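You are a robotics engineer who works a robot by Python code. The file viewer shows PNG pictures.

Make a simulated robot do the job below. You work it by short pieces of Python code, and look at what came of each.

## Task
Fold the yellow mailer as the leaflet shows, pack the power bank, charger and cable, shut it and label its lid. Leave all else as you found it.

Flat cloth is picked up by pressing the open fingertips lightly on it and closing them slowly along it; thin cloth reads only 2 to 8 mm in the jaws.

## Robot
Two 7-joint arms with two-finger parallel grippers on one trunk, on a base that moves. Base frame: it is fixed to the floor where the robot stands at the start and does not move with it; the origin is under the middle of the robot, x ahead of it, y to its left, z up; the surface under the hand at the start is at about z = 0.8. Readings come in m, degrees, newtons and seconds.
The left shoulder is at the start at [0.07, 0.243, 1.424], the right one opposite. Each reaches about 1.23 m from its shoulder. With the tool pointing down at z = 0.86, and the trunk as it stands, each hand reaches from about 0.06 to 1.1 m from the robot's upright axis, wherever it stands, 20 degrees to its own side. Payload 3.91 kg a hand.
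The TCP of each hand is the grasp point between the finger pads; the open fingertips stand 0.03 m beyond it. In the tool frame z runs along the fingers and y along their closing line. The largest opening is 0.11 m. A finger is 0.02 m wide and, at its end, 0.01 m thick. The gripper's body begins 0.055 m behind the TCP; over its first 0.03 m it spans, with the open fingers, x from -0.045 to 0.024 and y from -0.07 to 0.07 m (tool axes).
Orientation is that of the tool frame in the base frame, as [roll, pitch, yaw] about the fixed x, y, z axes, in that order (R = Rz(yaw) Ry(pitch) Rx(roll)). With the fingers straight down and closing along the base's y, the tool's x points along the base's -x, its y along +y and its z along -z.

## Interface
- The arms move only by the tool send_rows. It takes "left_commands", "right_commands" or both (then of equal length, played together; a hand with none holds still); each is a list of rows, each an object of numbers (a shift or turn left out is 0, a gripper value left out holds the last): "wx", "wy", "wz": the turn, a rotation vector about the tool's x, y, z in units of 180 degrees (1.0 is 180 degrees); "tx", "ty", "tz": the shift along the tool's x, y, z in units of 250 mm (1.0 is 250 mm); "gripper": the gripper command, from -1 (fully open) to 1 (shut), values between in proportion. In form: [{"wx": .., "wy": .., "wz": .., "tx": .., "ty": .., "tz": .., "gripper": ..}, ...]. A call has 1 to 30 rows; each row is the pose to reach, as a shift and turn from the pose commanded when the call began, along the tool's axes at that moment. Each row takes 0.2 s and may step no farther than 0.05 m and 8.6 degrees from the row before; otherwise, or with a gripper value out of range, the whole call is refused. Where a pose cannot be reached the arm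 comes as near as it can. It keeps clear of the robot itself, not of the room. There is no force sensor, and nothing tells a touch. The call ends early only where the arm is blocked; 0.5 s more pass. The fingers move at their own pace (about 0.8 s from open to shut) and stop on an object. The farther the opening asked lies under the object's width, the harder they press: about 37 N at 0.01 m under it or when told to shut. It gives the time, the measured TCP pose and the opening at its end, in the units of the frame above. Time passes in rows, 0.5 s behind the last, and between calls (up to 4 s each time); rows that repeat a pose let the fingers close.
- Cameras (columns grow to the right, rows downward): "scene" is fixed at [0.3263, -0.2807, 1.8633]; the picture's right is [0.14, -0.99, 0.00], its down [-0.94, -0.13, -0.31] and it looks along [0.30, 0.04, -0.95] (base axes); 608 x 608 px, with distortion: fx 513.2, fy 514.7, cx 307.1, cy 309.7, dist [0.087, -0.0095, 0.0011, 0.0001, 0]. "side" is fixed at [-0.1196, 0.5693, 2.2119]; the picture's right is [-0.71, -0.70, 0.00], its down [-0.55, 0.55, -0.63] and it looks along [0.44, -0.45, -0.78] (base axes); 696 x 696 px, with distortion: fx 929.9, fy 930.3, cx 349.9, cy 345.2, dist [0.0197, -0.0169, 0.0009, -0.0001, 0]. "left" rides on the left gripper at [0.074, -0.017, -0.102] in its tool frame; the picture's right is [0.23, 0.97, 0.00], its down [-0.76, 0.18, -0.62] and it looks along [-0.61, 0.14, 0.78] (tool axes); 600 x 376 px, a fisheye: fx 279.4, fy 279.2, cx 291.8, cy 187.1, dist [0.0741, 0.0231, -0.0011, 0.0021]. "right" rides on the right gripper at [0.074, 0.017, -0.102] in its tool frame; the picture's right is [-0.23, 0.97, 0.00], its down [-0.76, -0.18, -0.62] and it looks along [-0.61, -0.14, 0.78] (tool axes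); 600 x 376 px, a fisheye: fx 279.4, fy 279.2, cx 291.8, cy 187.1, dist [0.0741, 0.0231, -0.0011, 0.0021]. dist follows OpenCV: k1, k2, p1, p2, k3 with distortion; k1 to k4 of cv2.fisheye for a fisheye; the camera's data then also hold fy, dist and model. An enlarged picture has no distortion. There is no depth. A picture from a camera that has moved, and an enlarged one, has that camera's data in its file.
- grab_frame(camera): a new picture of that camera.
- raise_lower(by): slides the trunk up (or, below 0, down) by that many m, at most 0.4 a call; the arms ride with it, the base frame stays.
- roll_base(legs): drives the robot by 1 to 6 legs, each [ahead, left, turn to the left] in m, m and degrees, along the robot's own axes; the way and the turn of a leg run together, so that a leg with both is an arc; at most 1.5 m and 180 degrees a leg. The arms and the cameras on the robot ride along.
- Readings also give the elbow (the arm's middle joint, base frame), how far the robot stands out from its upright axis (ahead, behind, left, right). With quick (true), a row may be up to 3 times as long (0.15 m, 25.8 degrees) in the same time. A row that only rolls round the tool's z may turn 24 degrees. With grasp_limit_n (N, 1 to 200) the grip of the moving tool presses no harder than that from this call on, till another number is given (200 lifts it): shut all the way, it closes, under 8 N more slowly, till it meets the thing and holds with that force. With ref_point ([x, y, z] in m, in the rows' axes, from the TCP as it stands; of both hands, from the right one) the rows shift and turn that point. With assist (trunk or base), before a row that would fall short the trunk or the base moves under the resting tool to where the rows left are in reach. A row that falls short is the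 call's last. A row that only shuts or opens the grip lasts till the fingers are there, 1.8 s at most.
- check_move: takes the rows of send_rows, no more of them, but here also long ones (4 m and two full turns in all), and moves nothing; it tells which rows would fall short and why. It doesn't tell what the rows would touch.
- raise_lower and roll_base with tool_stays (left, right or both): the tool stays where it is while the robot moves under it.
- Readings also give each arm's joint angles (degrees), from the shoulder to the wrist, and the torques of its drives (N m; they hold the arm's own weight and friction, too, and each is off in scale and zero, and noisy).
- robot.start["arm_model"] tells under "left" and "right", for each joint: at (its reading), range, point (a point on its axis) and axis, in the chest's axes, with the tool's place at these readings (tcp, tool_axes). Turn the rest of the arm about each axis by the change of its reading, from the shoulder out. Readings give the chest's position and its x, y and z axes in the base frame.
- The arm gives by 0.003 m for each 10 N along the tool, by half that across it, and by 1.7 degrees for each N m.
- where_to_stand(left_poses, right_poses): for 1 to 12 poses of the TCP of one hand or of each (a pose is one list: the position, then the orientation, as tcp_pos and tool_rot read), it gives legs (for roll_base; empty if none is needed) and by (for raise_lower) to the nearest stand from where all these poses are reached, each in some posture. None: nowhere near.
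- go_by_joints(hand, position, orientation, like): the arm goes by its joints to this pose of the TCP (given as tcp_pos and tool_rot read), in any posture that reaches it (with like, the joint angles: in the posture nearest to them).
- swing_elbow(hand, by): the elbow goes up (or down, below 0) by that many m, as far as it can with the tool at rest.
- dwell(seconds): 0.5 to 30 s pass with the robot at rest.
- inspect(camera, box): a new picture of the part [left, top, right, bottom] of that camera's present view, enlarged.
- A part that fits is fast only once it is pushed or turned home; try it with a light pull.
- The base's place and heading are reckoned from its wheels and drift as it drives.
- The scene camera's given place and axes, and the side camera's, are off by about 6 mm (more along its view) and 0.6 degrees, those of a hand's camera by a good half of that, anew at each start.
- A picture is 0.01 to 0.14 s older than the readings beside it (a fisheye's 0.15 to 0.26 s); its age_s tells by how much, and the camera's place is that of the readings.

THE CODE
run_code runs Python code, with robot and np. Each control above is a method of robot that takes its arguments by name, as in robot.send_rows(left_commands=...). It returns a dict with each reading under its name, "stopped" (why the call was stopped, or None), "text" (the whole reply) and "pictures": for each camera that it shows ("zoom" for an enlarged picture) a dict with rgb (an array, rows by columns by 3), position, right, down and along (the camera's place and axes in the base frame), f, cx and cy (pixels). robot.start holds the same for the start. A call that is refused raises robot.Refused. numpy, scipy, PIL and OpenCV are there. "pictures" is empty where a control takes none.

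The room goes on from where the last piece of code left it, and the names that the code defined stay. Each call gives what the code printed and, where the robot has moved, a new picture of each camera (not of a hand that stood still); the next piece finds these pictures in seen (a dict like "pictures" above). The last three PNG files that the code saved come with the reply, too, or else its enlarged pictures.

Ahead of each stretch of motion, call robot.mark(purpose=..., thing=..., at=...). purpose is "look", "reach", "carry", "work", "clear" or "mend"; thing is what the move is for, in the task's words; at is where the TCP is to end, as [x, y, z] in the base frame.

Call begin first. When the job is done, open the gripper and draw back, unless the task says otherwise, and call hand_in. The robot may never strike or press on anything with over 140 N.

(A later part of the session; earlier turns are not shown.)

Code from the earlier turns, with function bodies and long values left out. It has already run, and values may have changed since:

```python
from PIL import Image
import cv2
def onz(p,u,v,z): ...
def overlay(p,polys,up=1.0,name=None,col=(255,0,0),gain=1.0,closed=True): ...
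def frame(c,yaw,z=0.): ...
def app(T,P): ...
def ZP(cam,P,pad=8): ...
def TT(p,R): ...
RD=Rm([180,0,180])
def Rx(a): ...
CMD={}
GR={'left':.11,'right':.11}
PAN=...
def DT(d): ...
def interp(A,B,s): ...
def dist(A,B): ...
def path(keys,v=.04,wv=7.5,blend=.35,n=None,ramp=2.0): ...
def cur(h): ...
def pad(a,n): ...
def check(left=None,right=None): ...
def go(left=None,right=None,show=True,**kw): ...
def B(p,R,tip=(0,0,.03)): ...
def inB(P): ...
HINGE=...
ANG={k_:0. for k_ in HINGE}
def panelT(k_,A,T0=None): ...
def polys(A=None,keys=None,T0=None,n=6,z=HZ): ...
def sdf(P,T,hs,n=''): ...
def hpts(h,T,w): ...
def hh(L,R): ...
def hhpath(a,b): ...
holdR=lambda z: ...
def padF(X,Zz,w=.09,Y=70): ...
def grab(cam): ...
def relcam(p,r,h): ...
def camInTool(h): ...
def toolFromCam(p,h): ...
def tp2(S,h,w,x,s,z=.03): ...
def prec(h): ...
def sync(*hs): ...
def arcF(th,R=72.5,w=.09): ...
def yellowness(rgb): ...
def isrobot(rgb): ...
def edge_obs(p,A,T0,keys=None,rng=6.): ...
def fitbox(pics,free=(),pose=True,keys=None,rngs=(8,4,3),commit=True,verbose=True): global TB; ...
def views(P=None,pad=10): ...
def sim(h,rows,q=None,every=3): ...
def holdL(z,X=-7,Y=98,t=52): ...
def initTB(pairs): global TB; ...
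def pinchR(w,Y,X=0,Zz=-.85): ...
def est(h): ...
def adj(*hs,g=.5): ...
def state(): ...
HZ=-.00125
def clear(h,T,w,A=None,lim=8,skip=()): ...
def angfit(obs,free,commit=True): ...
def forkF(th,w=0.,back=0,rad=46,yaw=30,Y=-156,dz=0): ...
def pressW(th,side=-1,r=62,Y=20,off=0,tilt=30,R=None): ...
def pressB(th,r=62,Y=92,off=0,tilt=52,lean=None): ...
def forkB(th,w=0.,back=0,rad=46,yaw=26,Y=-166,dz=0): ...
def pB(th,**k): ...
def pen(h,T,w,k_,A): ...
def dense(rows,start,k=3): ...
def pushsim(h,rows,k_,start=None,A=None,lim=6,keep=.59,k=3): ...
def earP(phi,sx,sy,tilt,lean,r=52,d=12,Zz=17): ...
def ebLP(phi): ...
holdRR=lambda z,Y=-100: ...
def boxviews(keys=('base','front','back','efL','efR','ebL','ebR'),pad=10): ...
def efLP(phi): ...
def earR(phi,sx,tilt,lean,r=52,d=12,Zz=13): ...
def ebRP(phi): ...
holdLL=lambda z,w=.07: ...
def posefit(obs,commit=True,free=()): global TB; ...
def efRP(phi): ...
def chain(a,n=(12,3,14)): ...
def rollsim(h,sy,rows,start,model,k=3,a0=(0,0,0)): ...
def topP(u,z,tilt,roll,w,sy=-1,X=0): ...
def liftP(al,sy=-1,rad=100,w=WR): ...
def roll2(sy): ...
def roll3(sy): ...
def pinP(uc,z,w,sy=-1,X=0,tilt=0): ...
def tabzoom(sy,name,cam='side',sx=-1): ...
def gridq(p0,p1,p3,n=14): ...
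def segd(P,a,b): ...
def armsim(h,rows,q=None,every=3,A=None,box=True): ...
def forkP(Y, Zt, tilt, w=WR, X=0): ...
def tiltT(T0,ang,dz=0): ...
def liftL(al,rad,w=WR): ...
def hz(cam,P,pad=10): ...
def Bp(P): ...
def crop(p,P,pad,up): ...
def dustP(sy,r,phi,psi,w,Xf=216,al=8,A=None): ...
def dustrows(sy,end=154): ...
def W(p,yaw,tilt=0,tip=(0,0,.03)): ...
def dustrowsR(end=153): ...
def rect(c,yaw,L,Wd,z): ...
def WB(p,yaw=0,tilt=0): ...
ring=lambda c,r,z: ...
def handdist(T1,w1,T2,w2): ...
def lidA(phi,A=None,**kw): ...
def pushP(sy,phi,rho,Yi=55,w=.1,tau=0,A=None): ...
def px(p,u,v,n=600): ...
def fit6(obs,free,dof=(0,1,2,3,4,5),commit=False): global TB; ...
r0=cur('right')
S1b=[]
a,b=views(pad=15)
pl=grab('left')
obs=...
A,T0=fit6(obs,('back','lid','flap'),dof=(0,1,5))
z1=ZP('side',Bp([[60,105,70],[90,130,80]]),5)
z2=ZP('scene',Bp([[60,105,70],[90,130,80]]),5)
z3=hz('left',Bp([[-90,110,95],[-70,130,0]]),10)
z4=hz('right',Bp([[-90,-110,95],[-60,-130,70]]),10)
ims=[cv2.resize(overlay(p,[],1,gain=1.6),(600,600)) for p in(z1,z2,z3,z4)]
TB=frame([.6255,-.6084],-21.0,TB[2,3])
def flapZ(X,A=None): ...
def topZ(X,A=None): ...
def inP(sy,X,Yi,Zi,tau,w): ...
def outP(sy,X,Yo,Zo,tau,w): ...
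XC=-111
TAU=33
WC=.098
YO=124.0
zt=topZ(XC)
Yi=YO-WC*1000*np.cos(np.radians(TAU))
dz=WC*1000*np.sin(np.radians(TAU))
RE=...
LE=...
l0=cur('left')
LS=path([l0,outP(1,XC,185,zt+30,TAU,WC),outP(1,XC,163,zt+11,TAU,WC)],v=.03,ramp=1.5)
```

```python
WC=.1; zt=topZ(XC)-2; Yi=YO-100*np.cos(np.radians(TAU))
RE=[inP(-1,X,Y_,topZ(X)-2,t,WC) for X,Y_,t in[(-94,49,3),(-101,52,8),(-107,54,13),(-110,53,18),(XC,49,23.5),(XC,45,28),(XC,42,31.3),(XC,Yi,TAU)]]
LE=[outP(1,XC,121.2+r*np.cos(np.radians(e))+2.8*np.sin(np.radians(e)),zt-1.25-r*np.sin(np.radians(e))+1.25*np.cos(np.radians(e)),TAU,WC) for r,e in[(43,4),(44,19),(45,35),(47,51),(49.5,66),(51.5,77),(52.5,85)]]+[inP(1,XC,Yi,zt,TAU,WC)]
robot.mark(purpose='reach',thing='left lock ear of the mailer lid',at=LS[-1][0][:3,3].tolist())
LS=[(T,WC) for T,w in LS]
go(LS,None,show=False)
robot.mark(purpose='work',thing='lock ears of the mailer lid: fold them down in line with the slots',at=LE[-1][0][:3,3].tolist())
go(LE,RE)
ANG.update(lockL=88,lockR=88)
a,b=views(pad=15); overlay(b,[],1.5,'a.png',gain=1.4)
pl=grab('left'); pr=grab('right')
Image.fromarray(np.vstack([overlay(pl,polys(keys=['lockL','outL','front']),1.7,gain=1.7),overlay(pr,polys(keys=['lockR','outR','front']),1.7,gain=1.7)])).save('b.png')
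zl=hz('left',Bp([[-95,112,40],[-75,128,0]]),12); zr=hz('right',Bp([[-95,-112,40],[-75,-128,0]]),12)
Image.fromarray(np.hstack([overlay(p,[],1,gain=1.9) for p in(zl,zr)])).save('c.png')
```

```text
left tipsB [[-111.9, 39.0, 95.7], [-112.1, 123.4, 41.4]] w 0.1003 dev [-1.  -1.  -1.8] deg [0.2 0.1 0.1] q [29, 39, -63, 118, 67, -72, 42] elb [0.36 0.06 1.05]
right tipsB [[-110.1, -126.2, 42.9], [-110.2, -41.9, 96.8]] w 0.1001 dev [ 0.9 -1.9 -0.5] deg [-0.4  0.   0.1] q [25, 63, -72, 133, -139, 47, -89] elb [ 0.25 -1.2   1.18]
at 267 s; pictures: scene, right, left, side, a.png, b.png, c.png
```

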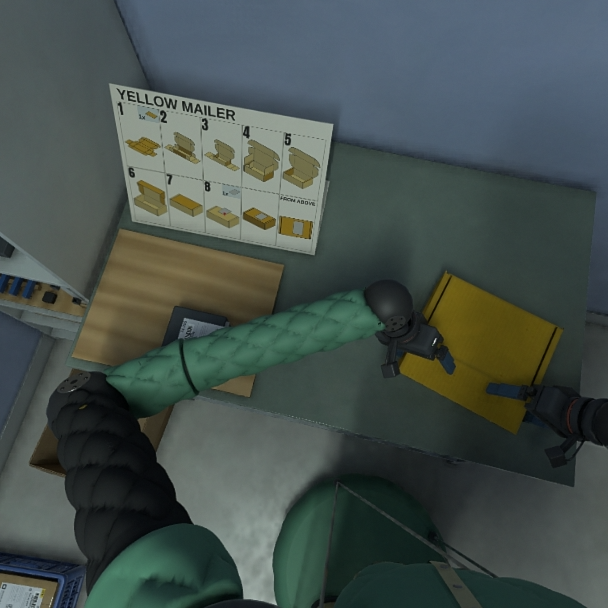

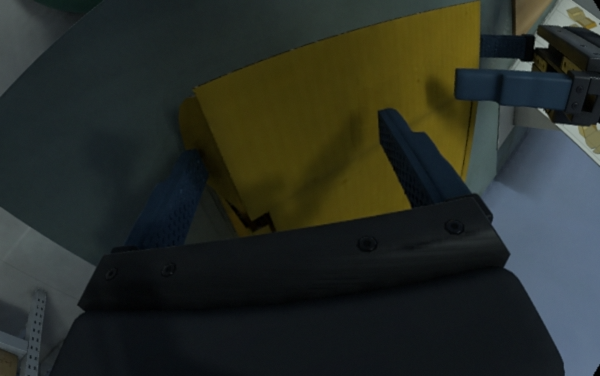

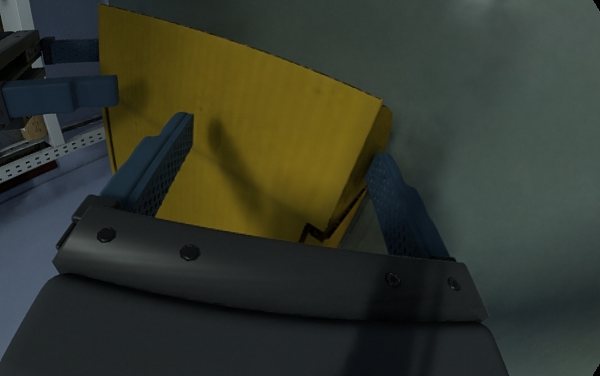

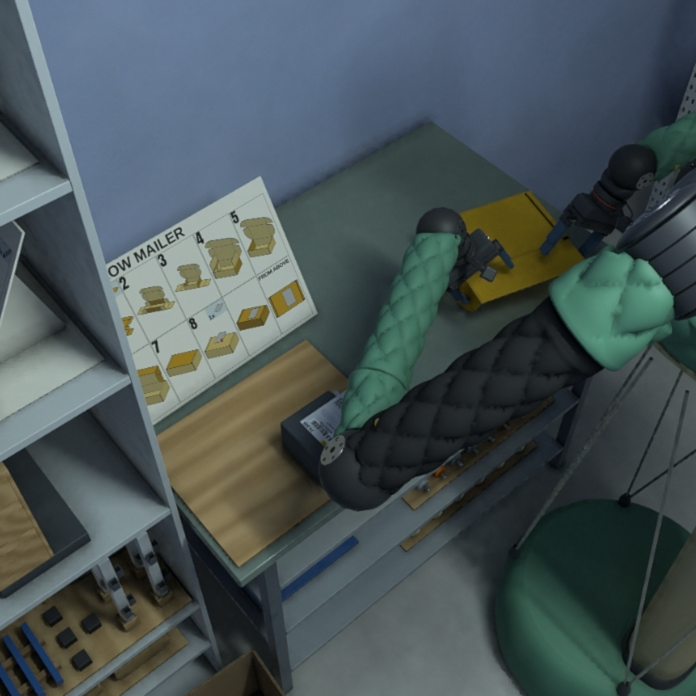

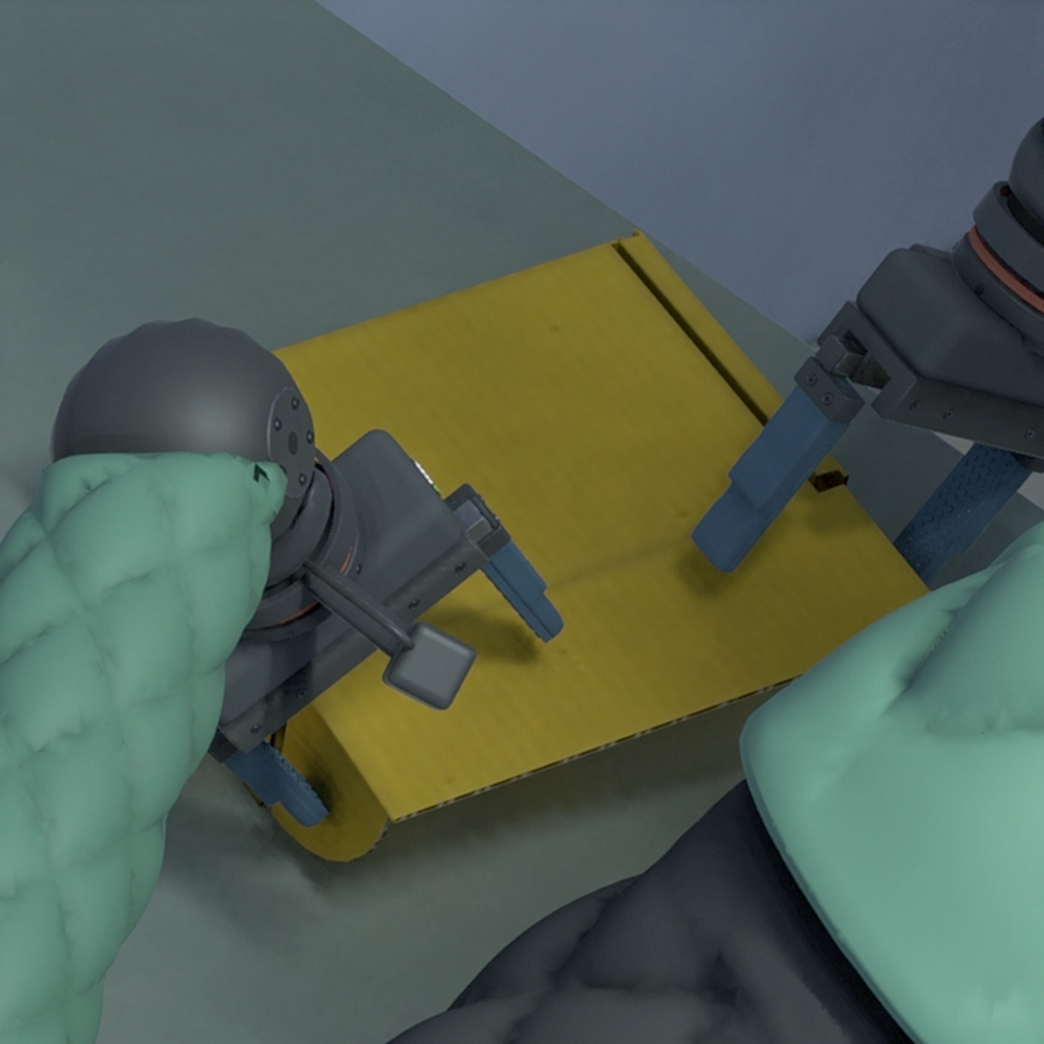

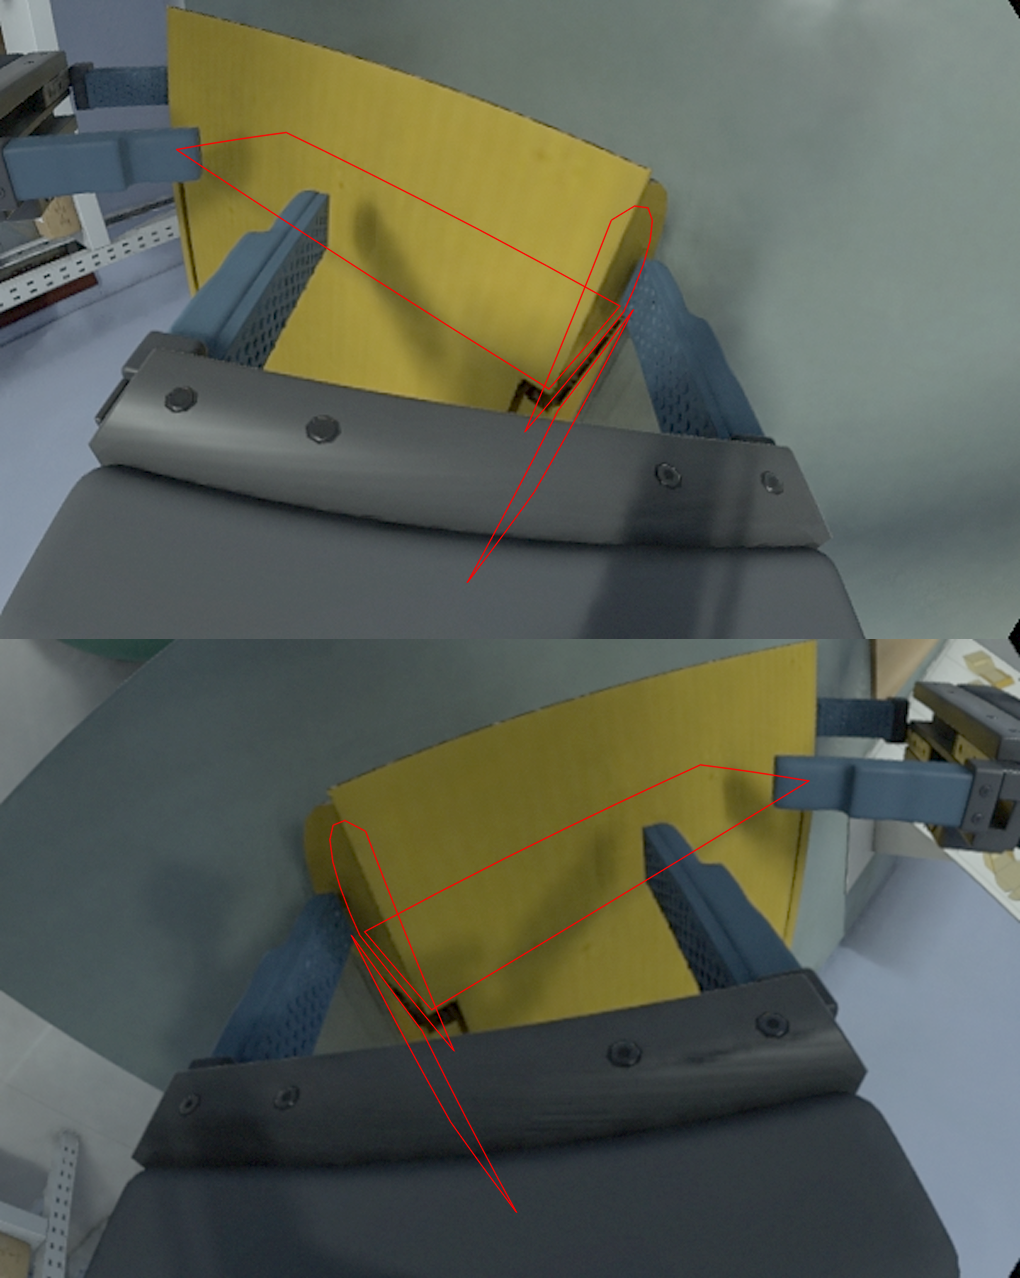

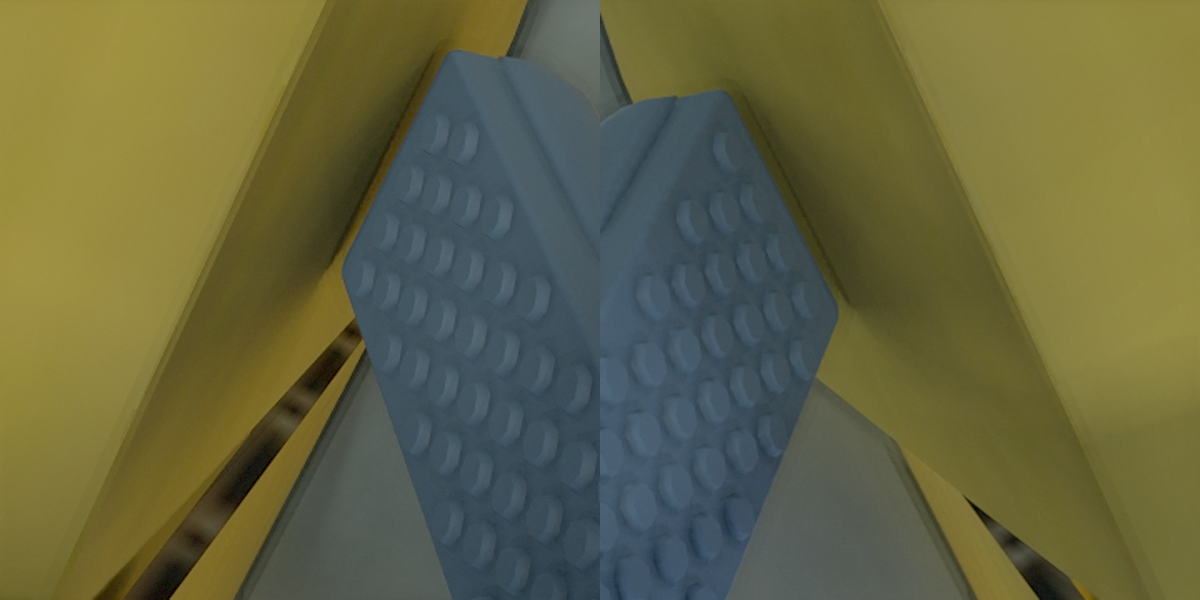

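```python
ANG.update(lid=89,flap=2)
zl=hz('left',Bp([[-160,110,78],[-70,128,78],[-75,128,0],[-130,125,20]]),6); zr=hz('right',Bp([[-160,-110,78],[-70,-128,78],[-75,-128,0],[-130,-125,20]]),6)
overlay(zl,polys(keys=['lockL','outL','flap'],z=-.0025),1.8,'a.png',gain=1.9); overlay(zr,polys(keys=['lockR','outR','flap'],z=-.0025),1.8,'b.png',gain=1.9)
overlay(a,polys(keys=['lid','flap','topL','topR','lockL','lockR']),1.6,'c.png',gain=1.4)
```

```text
at 267 s; pictures: a.png, b.png, c.png
```

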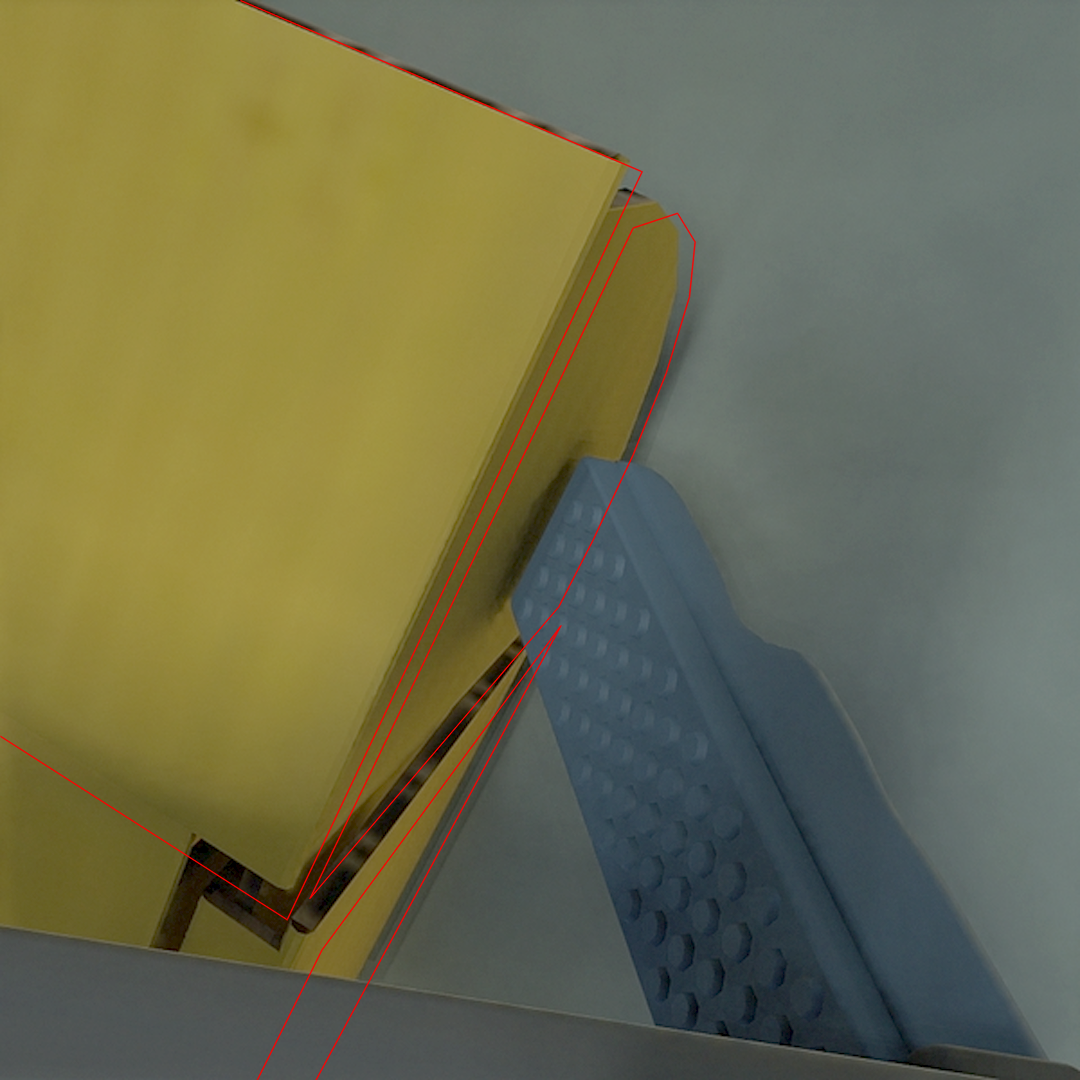

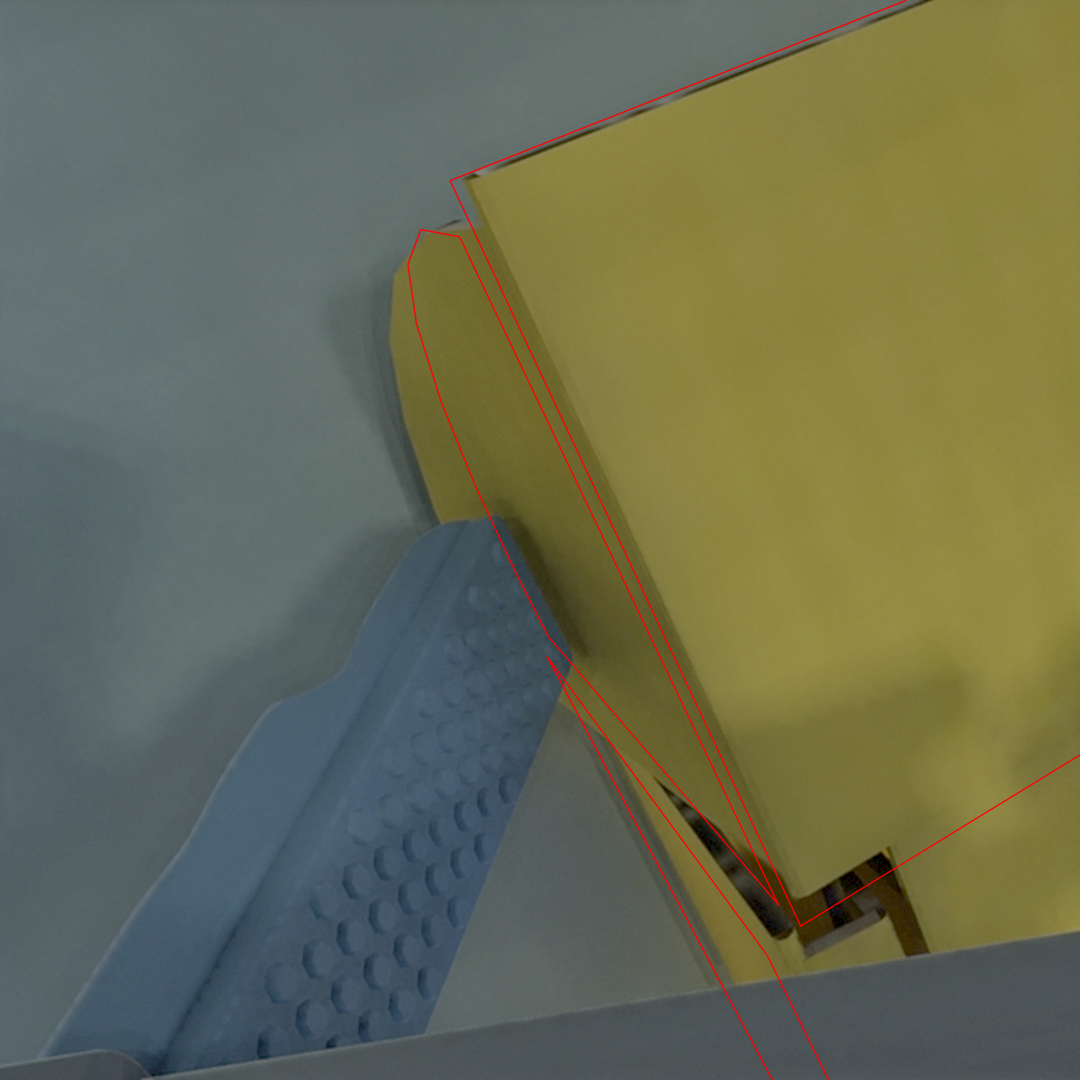

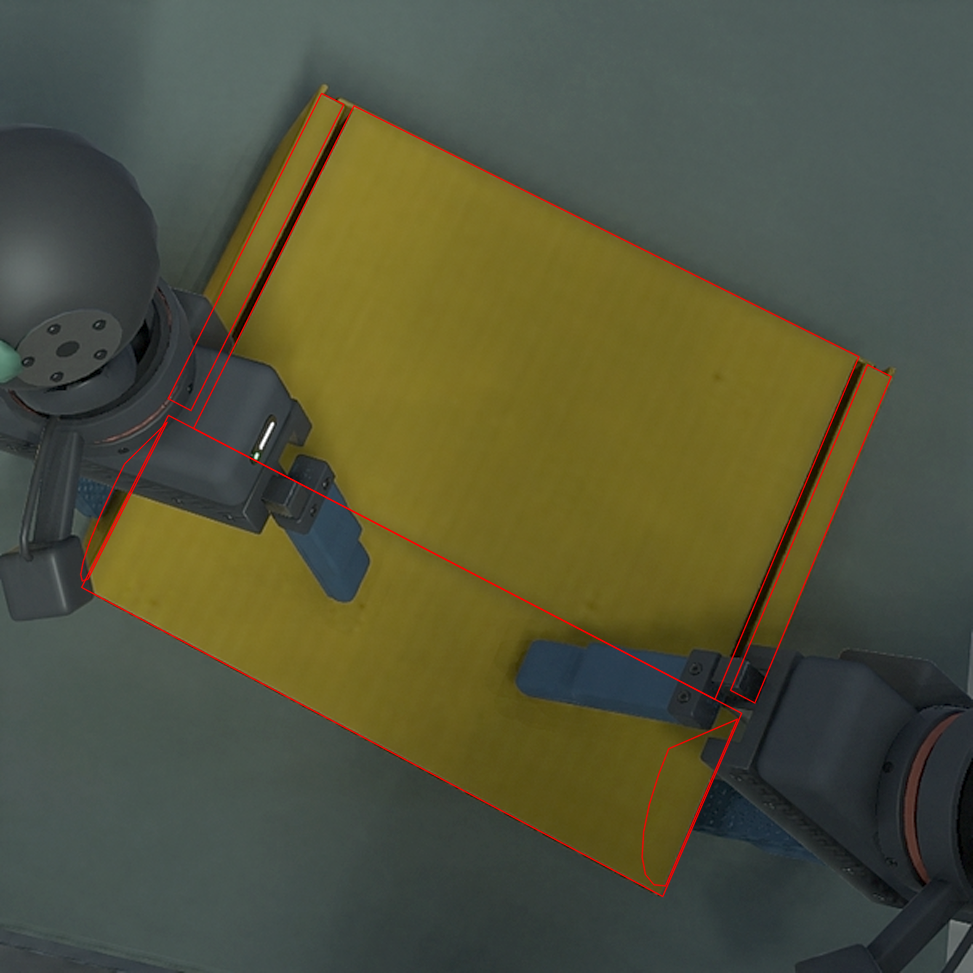

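```python
def shiftB(h,d,w=None,T=None):
    T=(CMD[h] if T is None else T).copy(); T[:3,3]+=TB[:3,:3]@(np.array(d,float)/1000); return (T,GR[h] if w is None else w)
La=[shiftB('left',d) for d in([0,-.8,0],[0,-1.5,-1],[0,-1.5,-6],[0,-1.5,-11],[0,-1.5,-14])]
Ra=[shiftB('right',d) for d in([0,2.5,0],[0,4.3,-1],[0,4.3,-6],[0,4.3,-11],[0,4.3,-15])]
go(La,Ra)
def earviews(P=None,pad=6,gain=1.9,ov=False,name='c.png'):
    global zl,zr
    P=np.array([[-100,116,10],[-76,128,-2],[-76,128,60],[-82,118,60]] if P is None else P,float)
    zl=hz('left',Bp(P),pad); zr=hz('right',Bp(P*[1,-1,1]),pad)
    Image.fromarray(np.hstack([overlay(p,polys(keys=k_,z=-.0025) if ov else [],1.25,gain=gain) for p,k_ in((zl,['lockL','outL']),(zr,['lockR','outR']))])).save(name)
earviews()
b=ZP('side',Bp([[-160,100,78],[-70,135,0],[-160,130,0]]),6); overlay(b,[],1.3,'a.png',gain=1.6)
```

```text
left tipsB [[-111.9, 38.0, 82.5], [-112.2, 122.2, 28.2]] w 0.1002 dev [-1.  -0.5 -1. ] deg [0.2 0.1 0.1] q [28, 39, -63, 117, 66, -71, 41] elb [0.35 0.06 1.04]
right tipsB [[-111.2, -120.7, 28.4], [-111.4, -36.5, 82.4]] w 0.1 dev [-0.3 -0.7  0.1] deg [-0.3 -0.   0.1] q [24, 62, -72, 132, -140, 46, -89] elb [ 0.25 -1.2   1.17]
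at 269 s; pictures: scene, right, left, side, c.png, a.png
```

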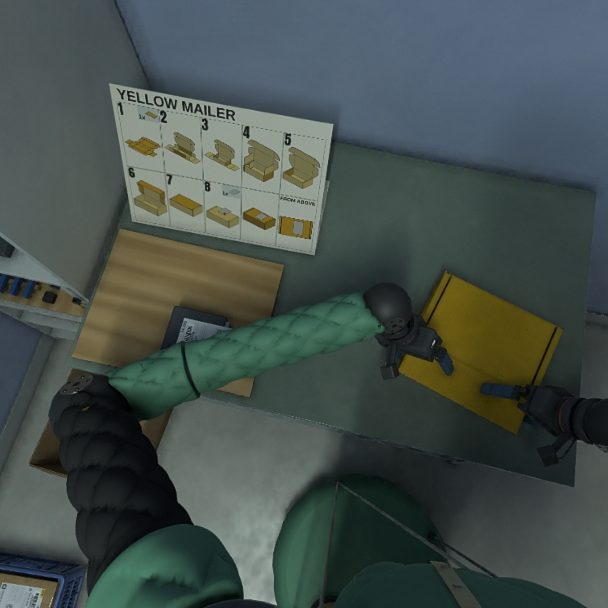

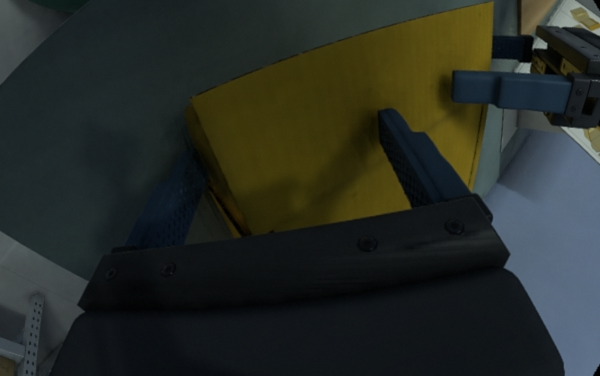

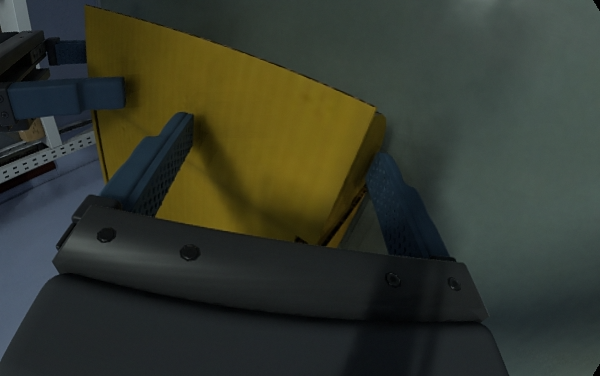

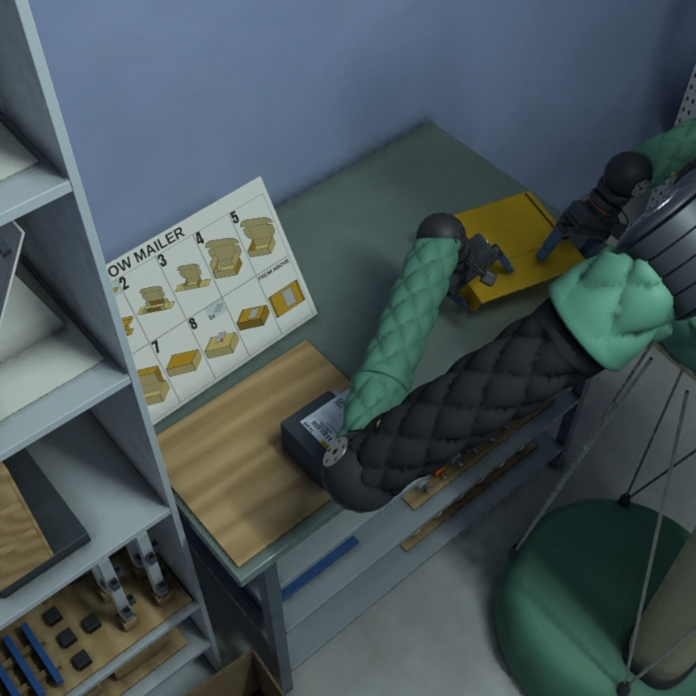

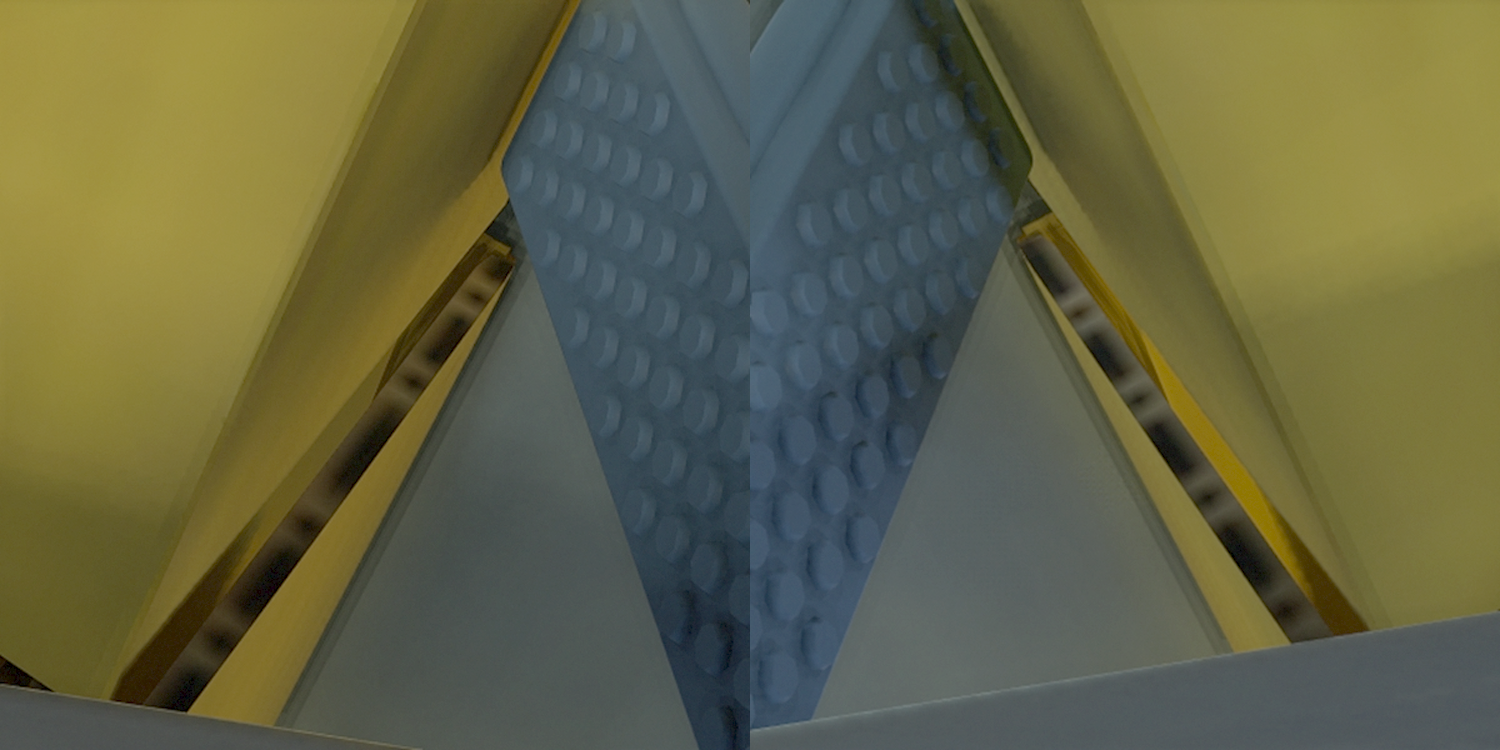

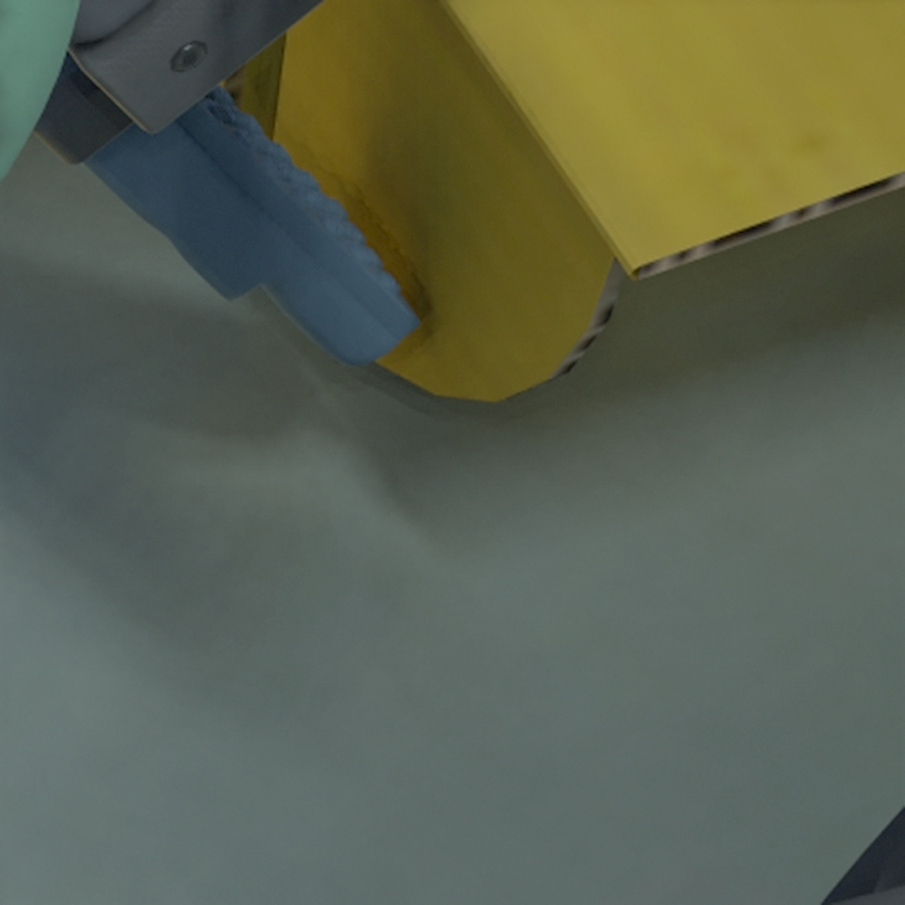

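```python
La=[shiftB('left',d) for d in([0,-.7,-2],[0,-.7,-5],[0,-.7,-8])]
Ra=[shiftB('right',d) for d in([0,.1,-2],[0,.1,-5],[0,.1,-8])]
robot.mark(purpose='work',thing='lock ears of the mailer lid: into their slots',at=La[-1][0][:3,3].tolist())
go(La,Ra)
earviews([[-90,118,10],[-76,127,-2],[-76,127,40],[-82,118,40]],5)
b=ZP('side',Bp([[-160,100,78],[-70,135,0],[-160,130,0]]),6); overlay(b,[],1.3,'a.png',gain=1.6)
```

```text
left tipsB [[-111.4, 38.0, 75.7], [-111.7, 122.3, 20.9]] w 0.1006 dev [-0.6  0.3 -0.1] deg [-0.   0.   0.1] q [28, 39, -63, 116, 66, -70, 40] elb [0.35 0.06 1.04]
right tipsB [[-111.5, -119.2, 20.8], [-111.6, -35.4, 75.0]] w 0.0998 dev [-0.6  0.4  0.5] deg [-0.1 -0.   0.1] q [24, 62, -72, 131, -141, 46, -89] elb [ 0.25 -1.19  1.17]
at 270 s; pictures: scene, right, left, side, c.png, a.png
```

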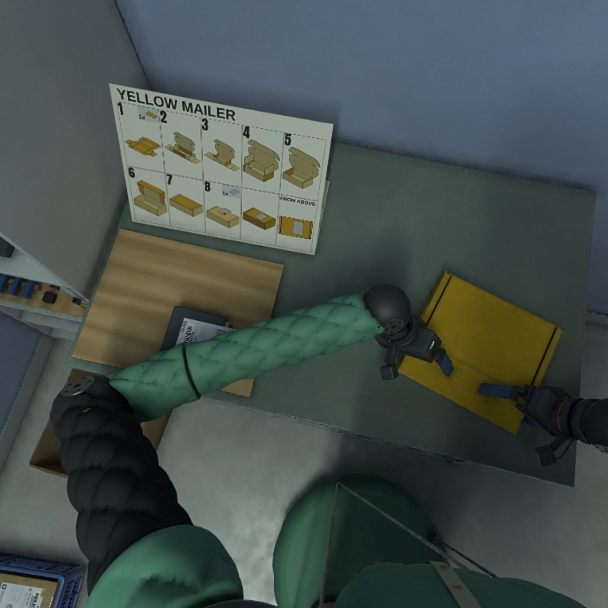

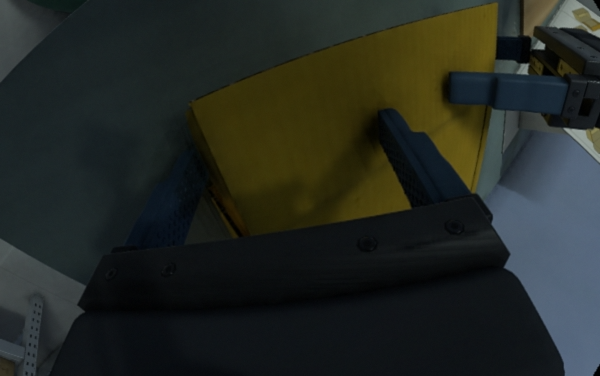

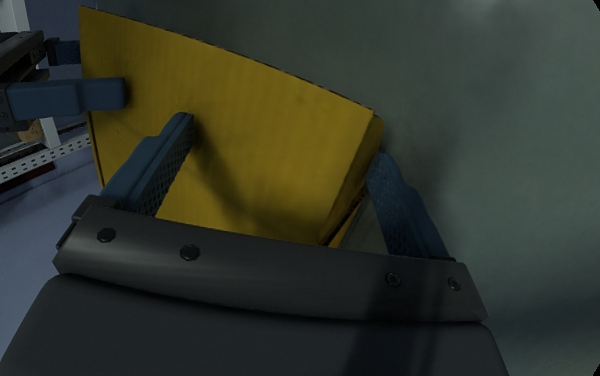

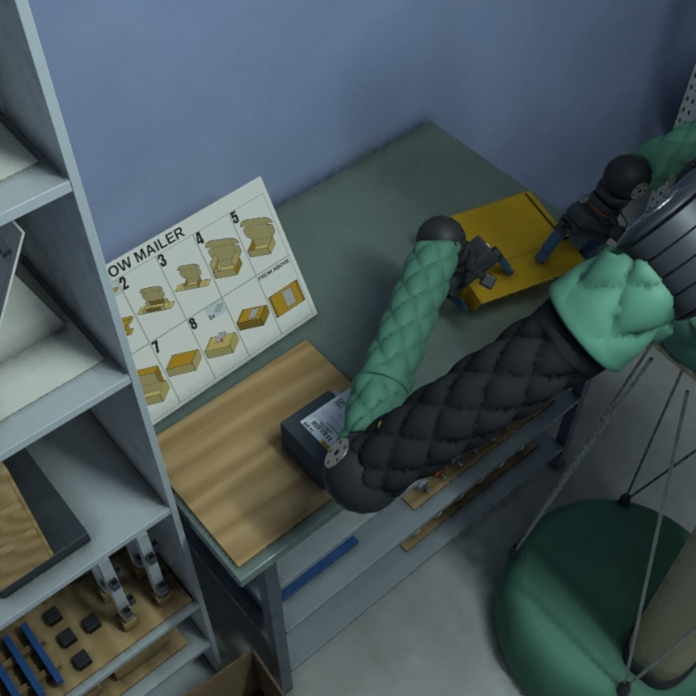

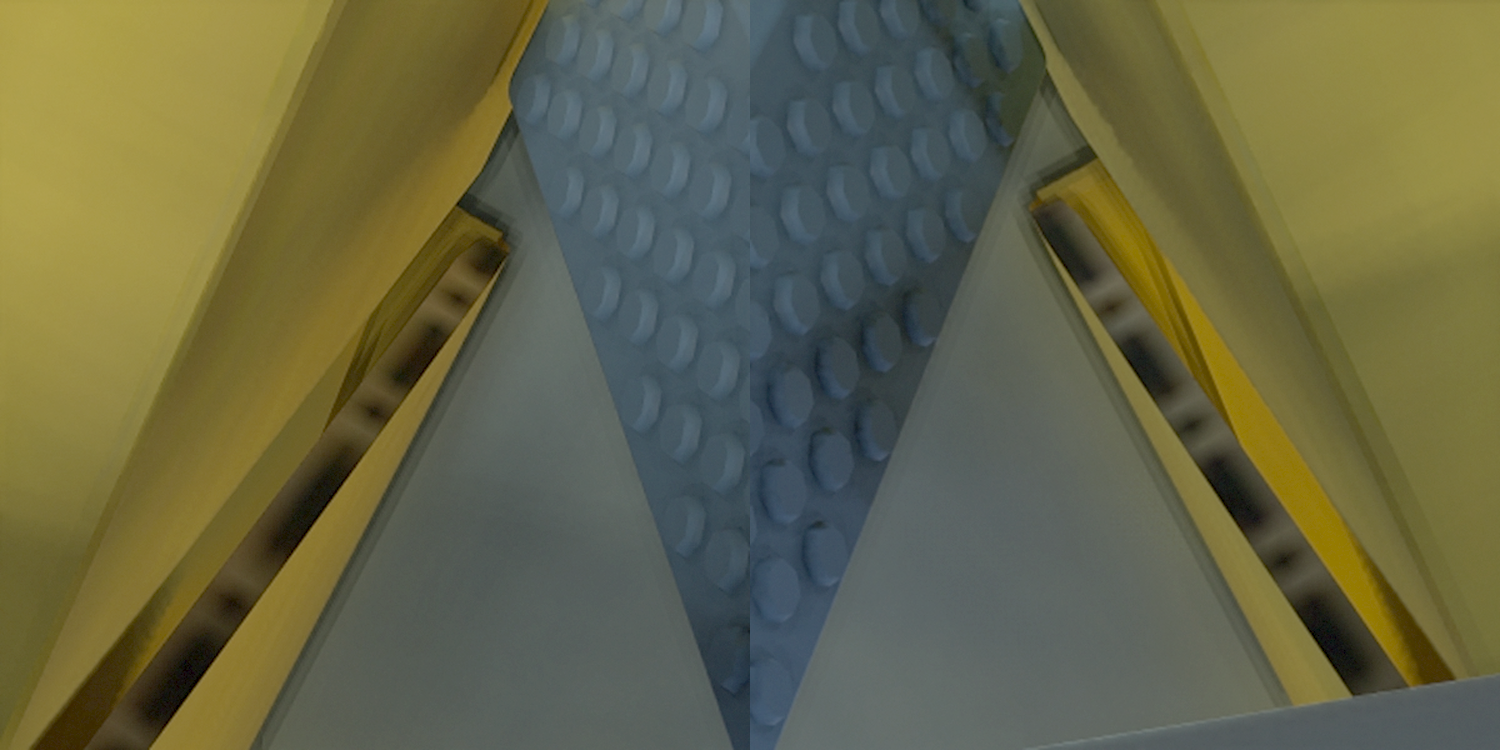

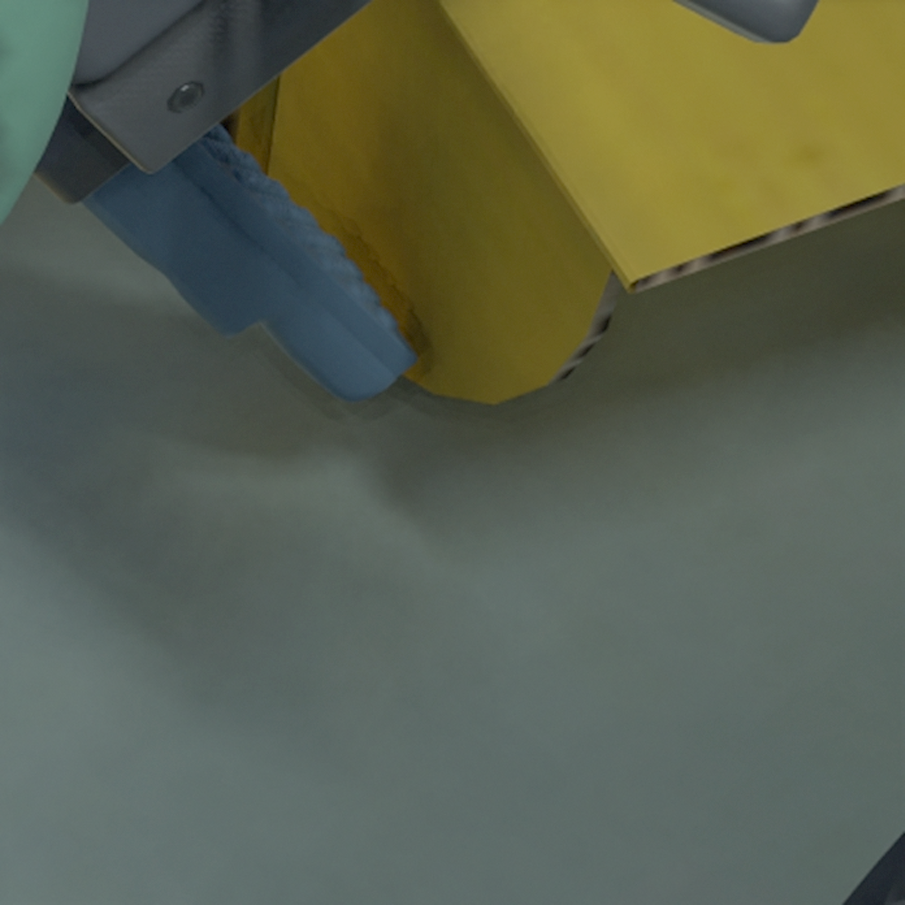

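```python
def onB(p,u,v,Zmm,up=1.25):
    return np.ravel(inB(np.array(onz(p,(u+.5)/up-.5,(v+.5)/up-.5,TB[2,3]+Zmm/1000))))
for nme,p,tip,ci,co in(('L',zl,(479,175),(476,238),(509,252)),('R',zr,(337,140),(313,197),(283,212))):
    print(nme,'cam',np.round(inB(np.array(p['position'])),1),'tip',np.round(onB(p,*tip,6.2),1),'wall in',np.round(onB(p,*ci,-1.25),1),'out',np.round(onB(p,*co,-1.25),1))
earviews([[-88,119,8],[-76,126,-2],[-76,126,15]],3,gain=2.1)
```

```text
L cam [-186.3  138.4  164.1] tip [-86.3 120.9   6.2] wall in [-77.  121.8  -1.2] out [-77.3 124.2  -1.2]
R cam [-183.4 -131.3  167.5] tip [ -86.8 -116.8    6.2] wall in [ -79.2 -119.3   -1.2] out [ -79.3 -121.5   -1.2]
at 270 s; pictures: c.png
```

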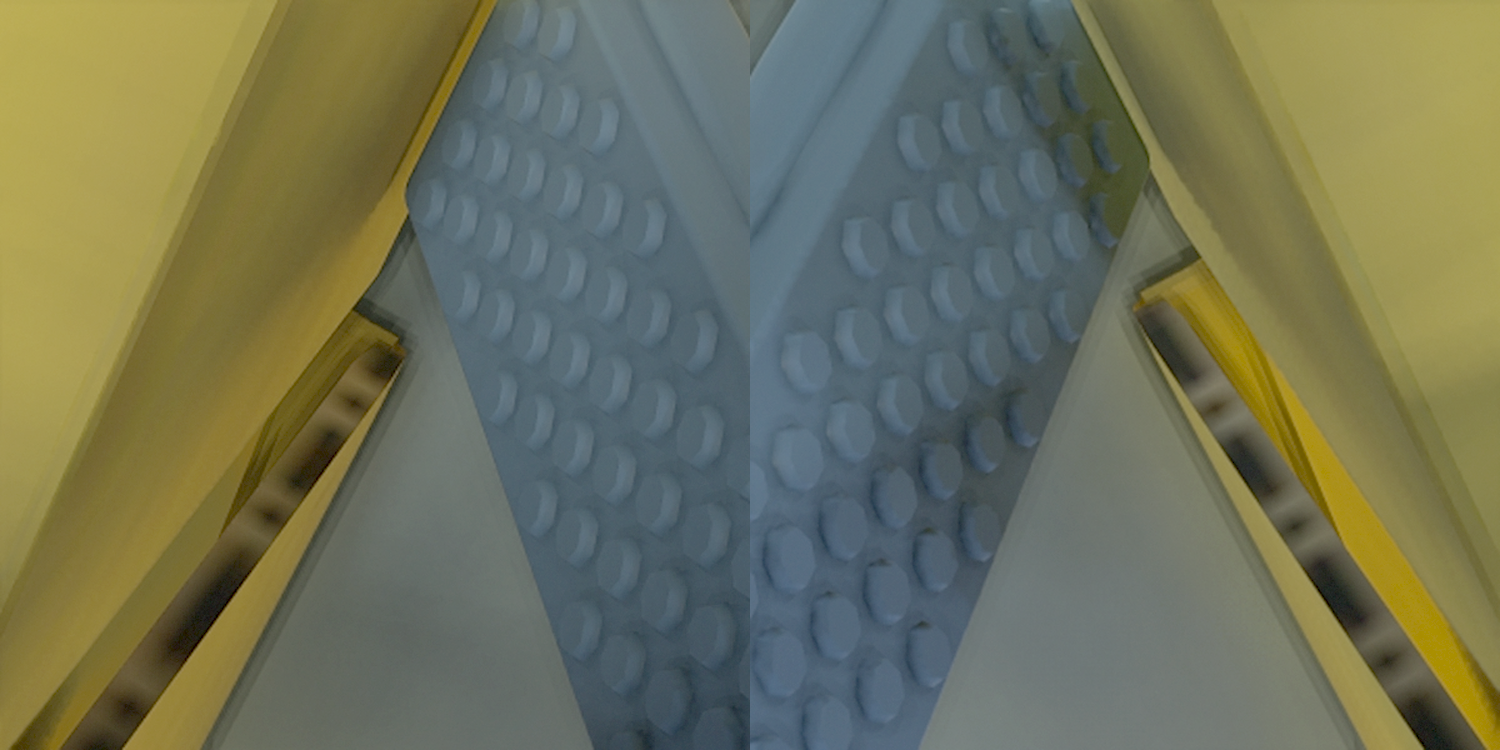

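```python
La=[shiftB('left',d) for d in([0,0,-.5],[0,0,-1.5],[0,0,-2.5])]
Ra=[shiftB('right',d) for d in([0,-1.1,-.5],[0,-1.1,-1.5],[0,-1.1,-2.5])]
go(La,Ra)
earviews([[-88,119,8],[-76,126,-2],[-76,126,15]],3,gain=2.1)
```

```text
left tipsB [[-111.9, 37.1, 74.7], [-111.6, 121.3, 19.4]] w 0.1007 dev [-0.7 -0.5  1. ] deg [-0.3 -0.1 -0.1] q [28, 39, -63, 116, 66, -70, 39] elb [0.35 0.06 1.04]
right tipsB [[-110.7, -119.9, 20.1], [-111.0, -36.3, 74.7]] w 0.0998 dev [0.1 0.6 2.4] deg [ 0.1 -0.2  0.1] q [23, 62, -72, 131, -141, 45, -90] elb [ 0.25 -1.2   1.17]
at 271 s; pictures: scene, side, c.png
```

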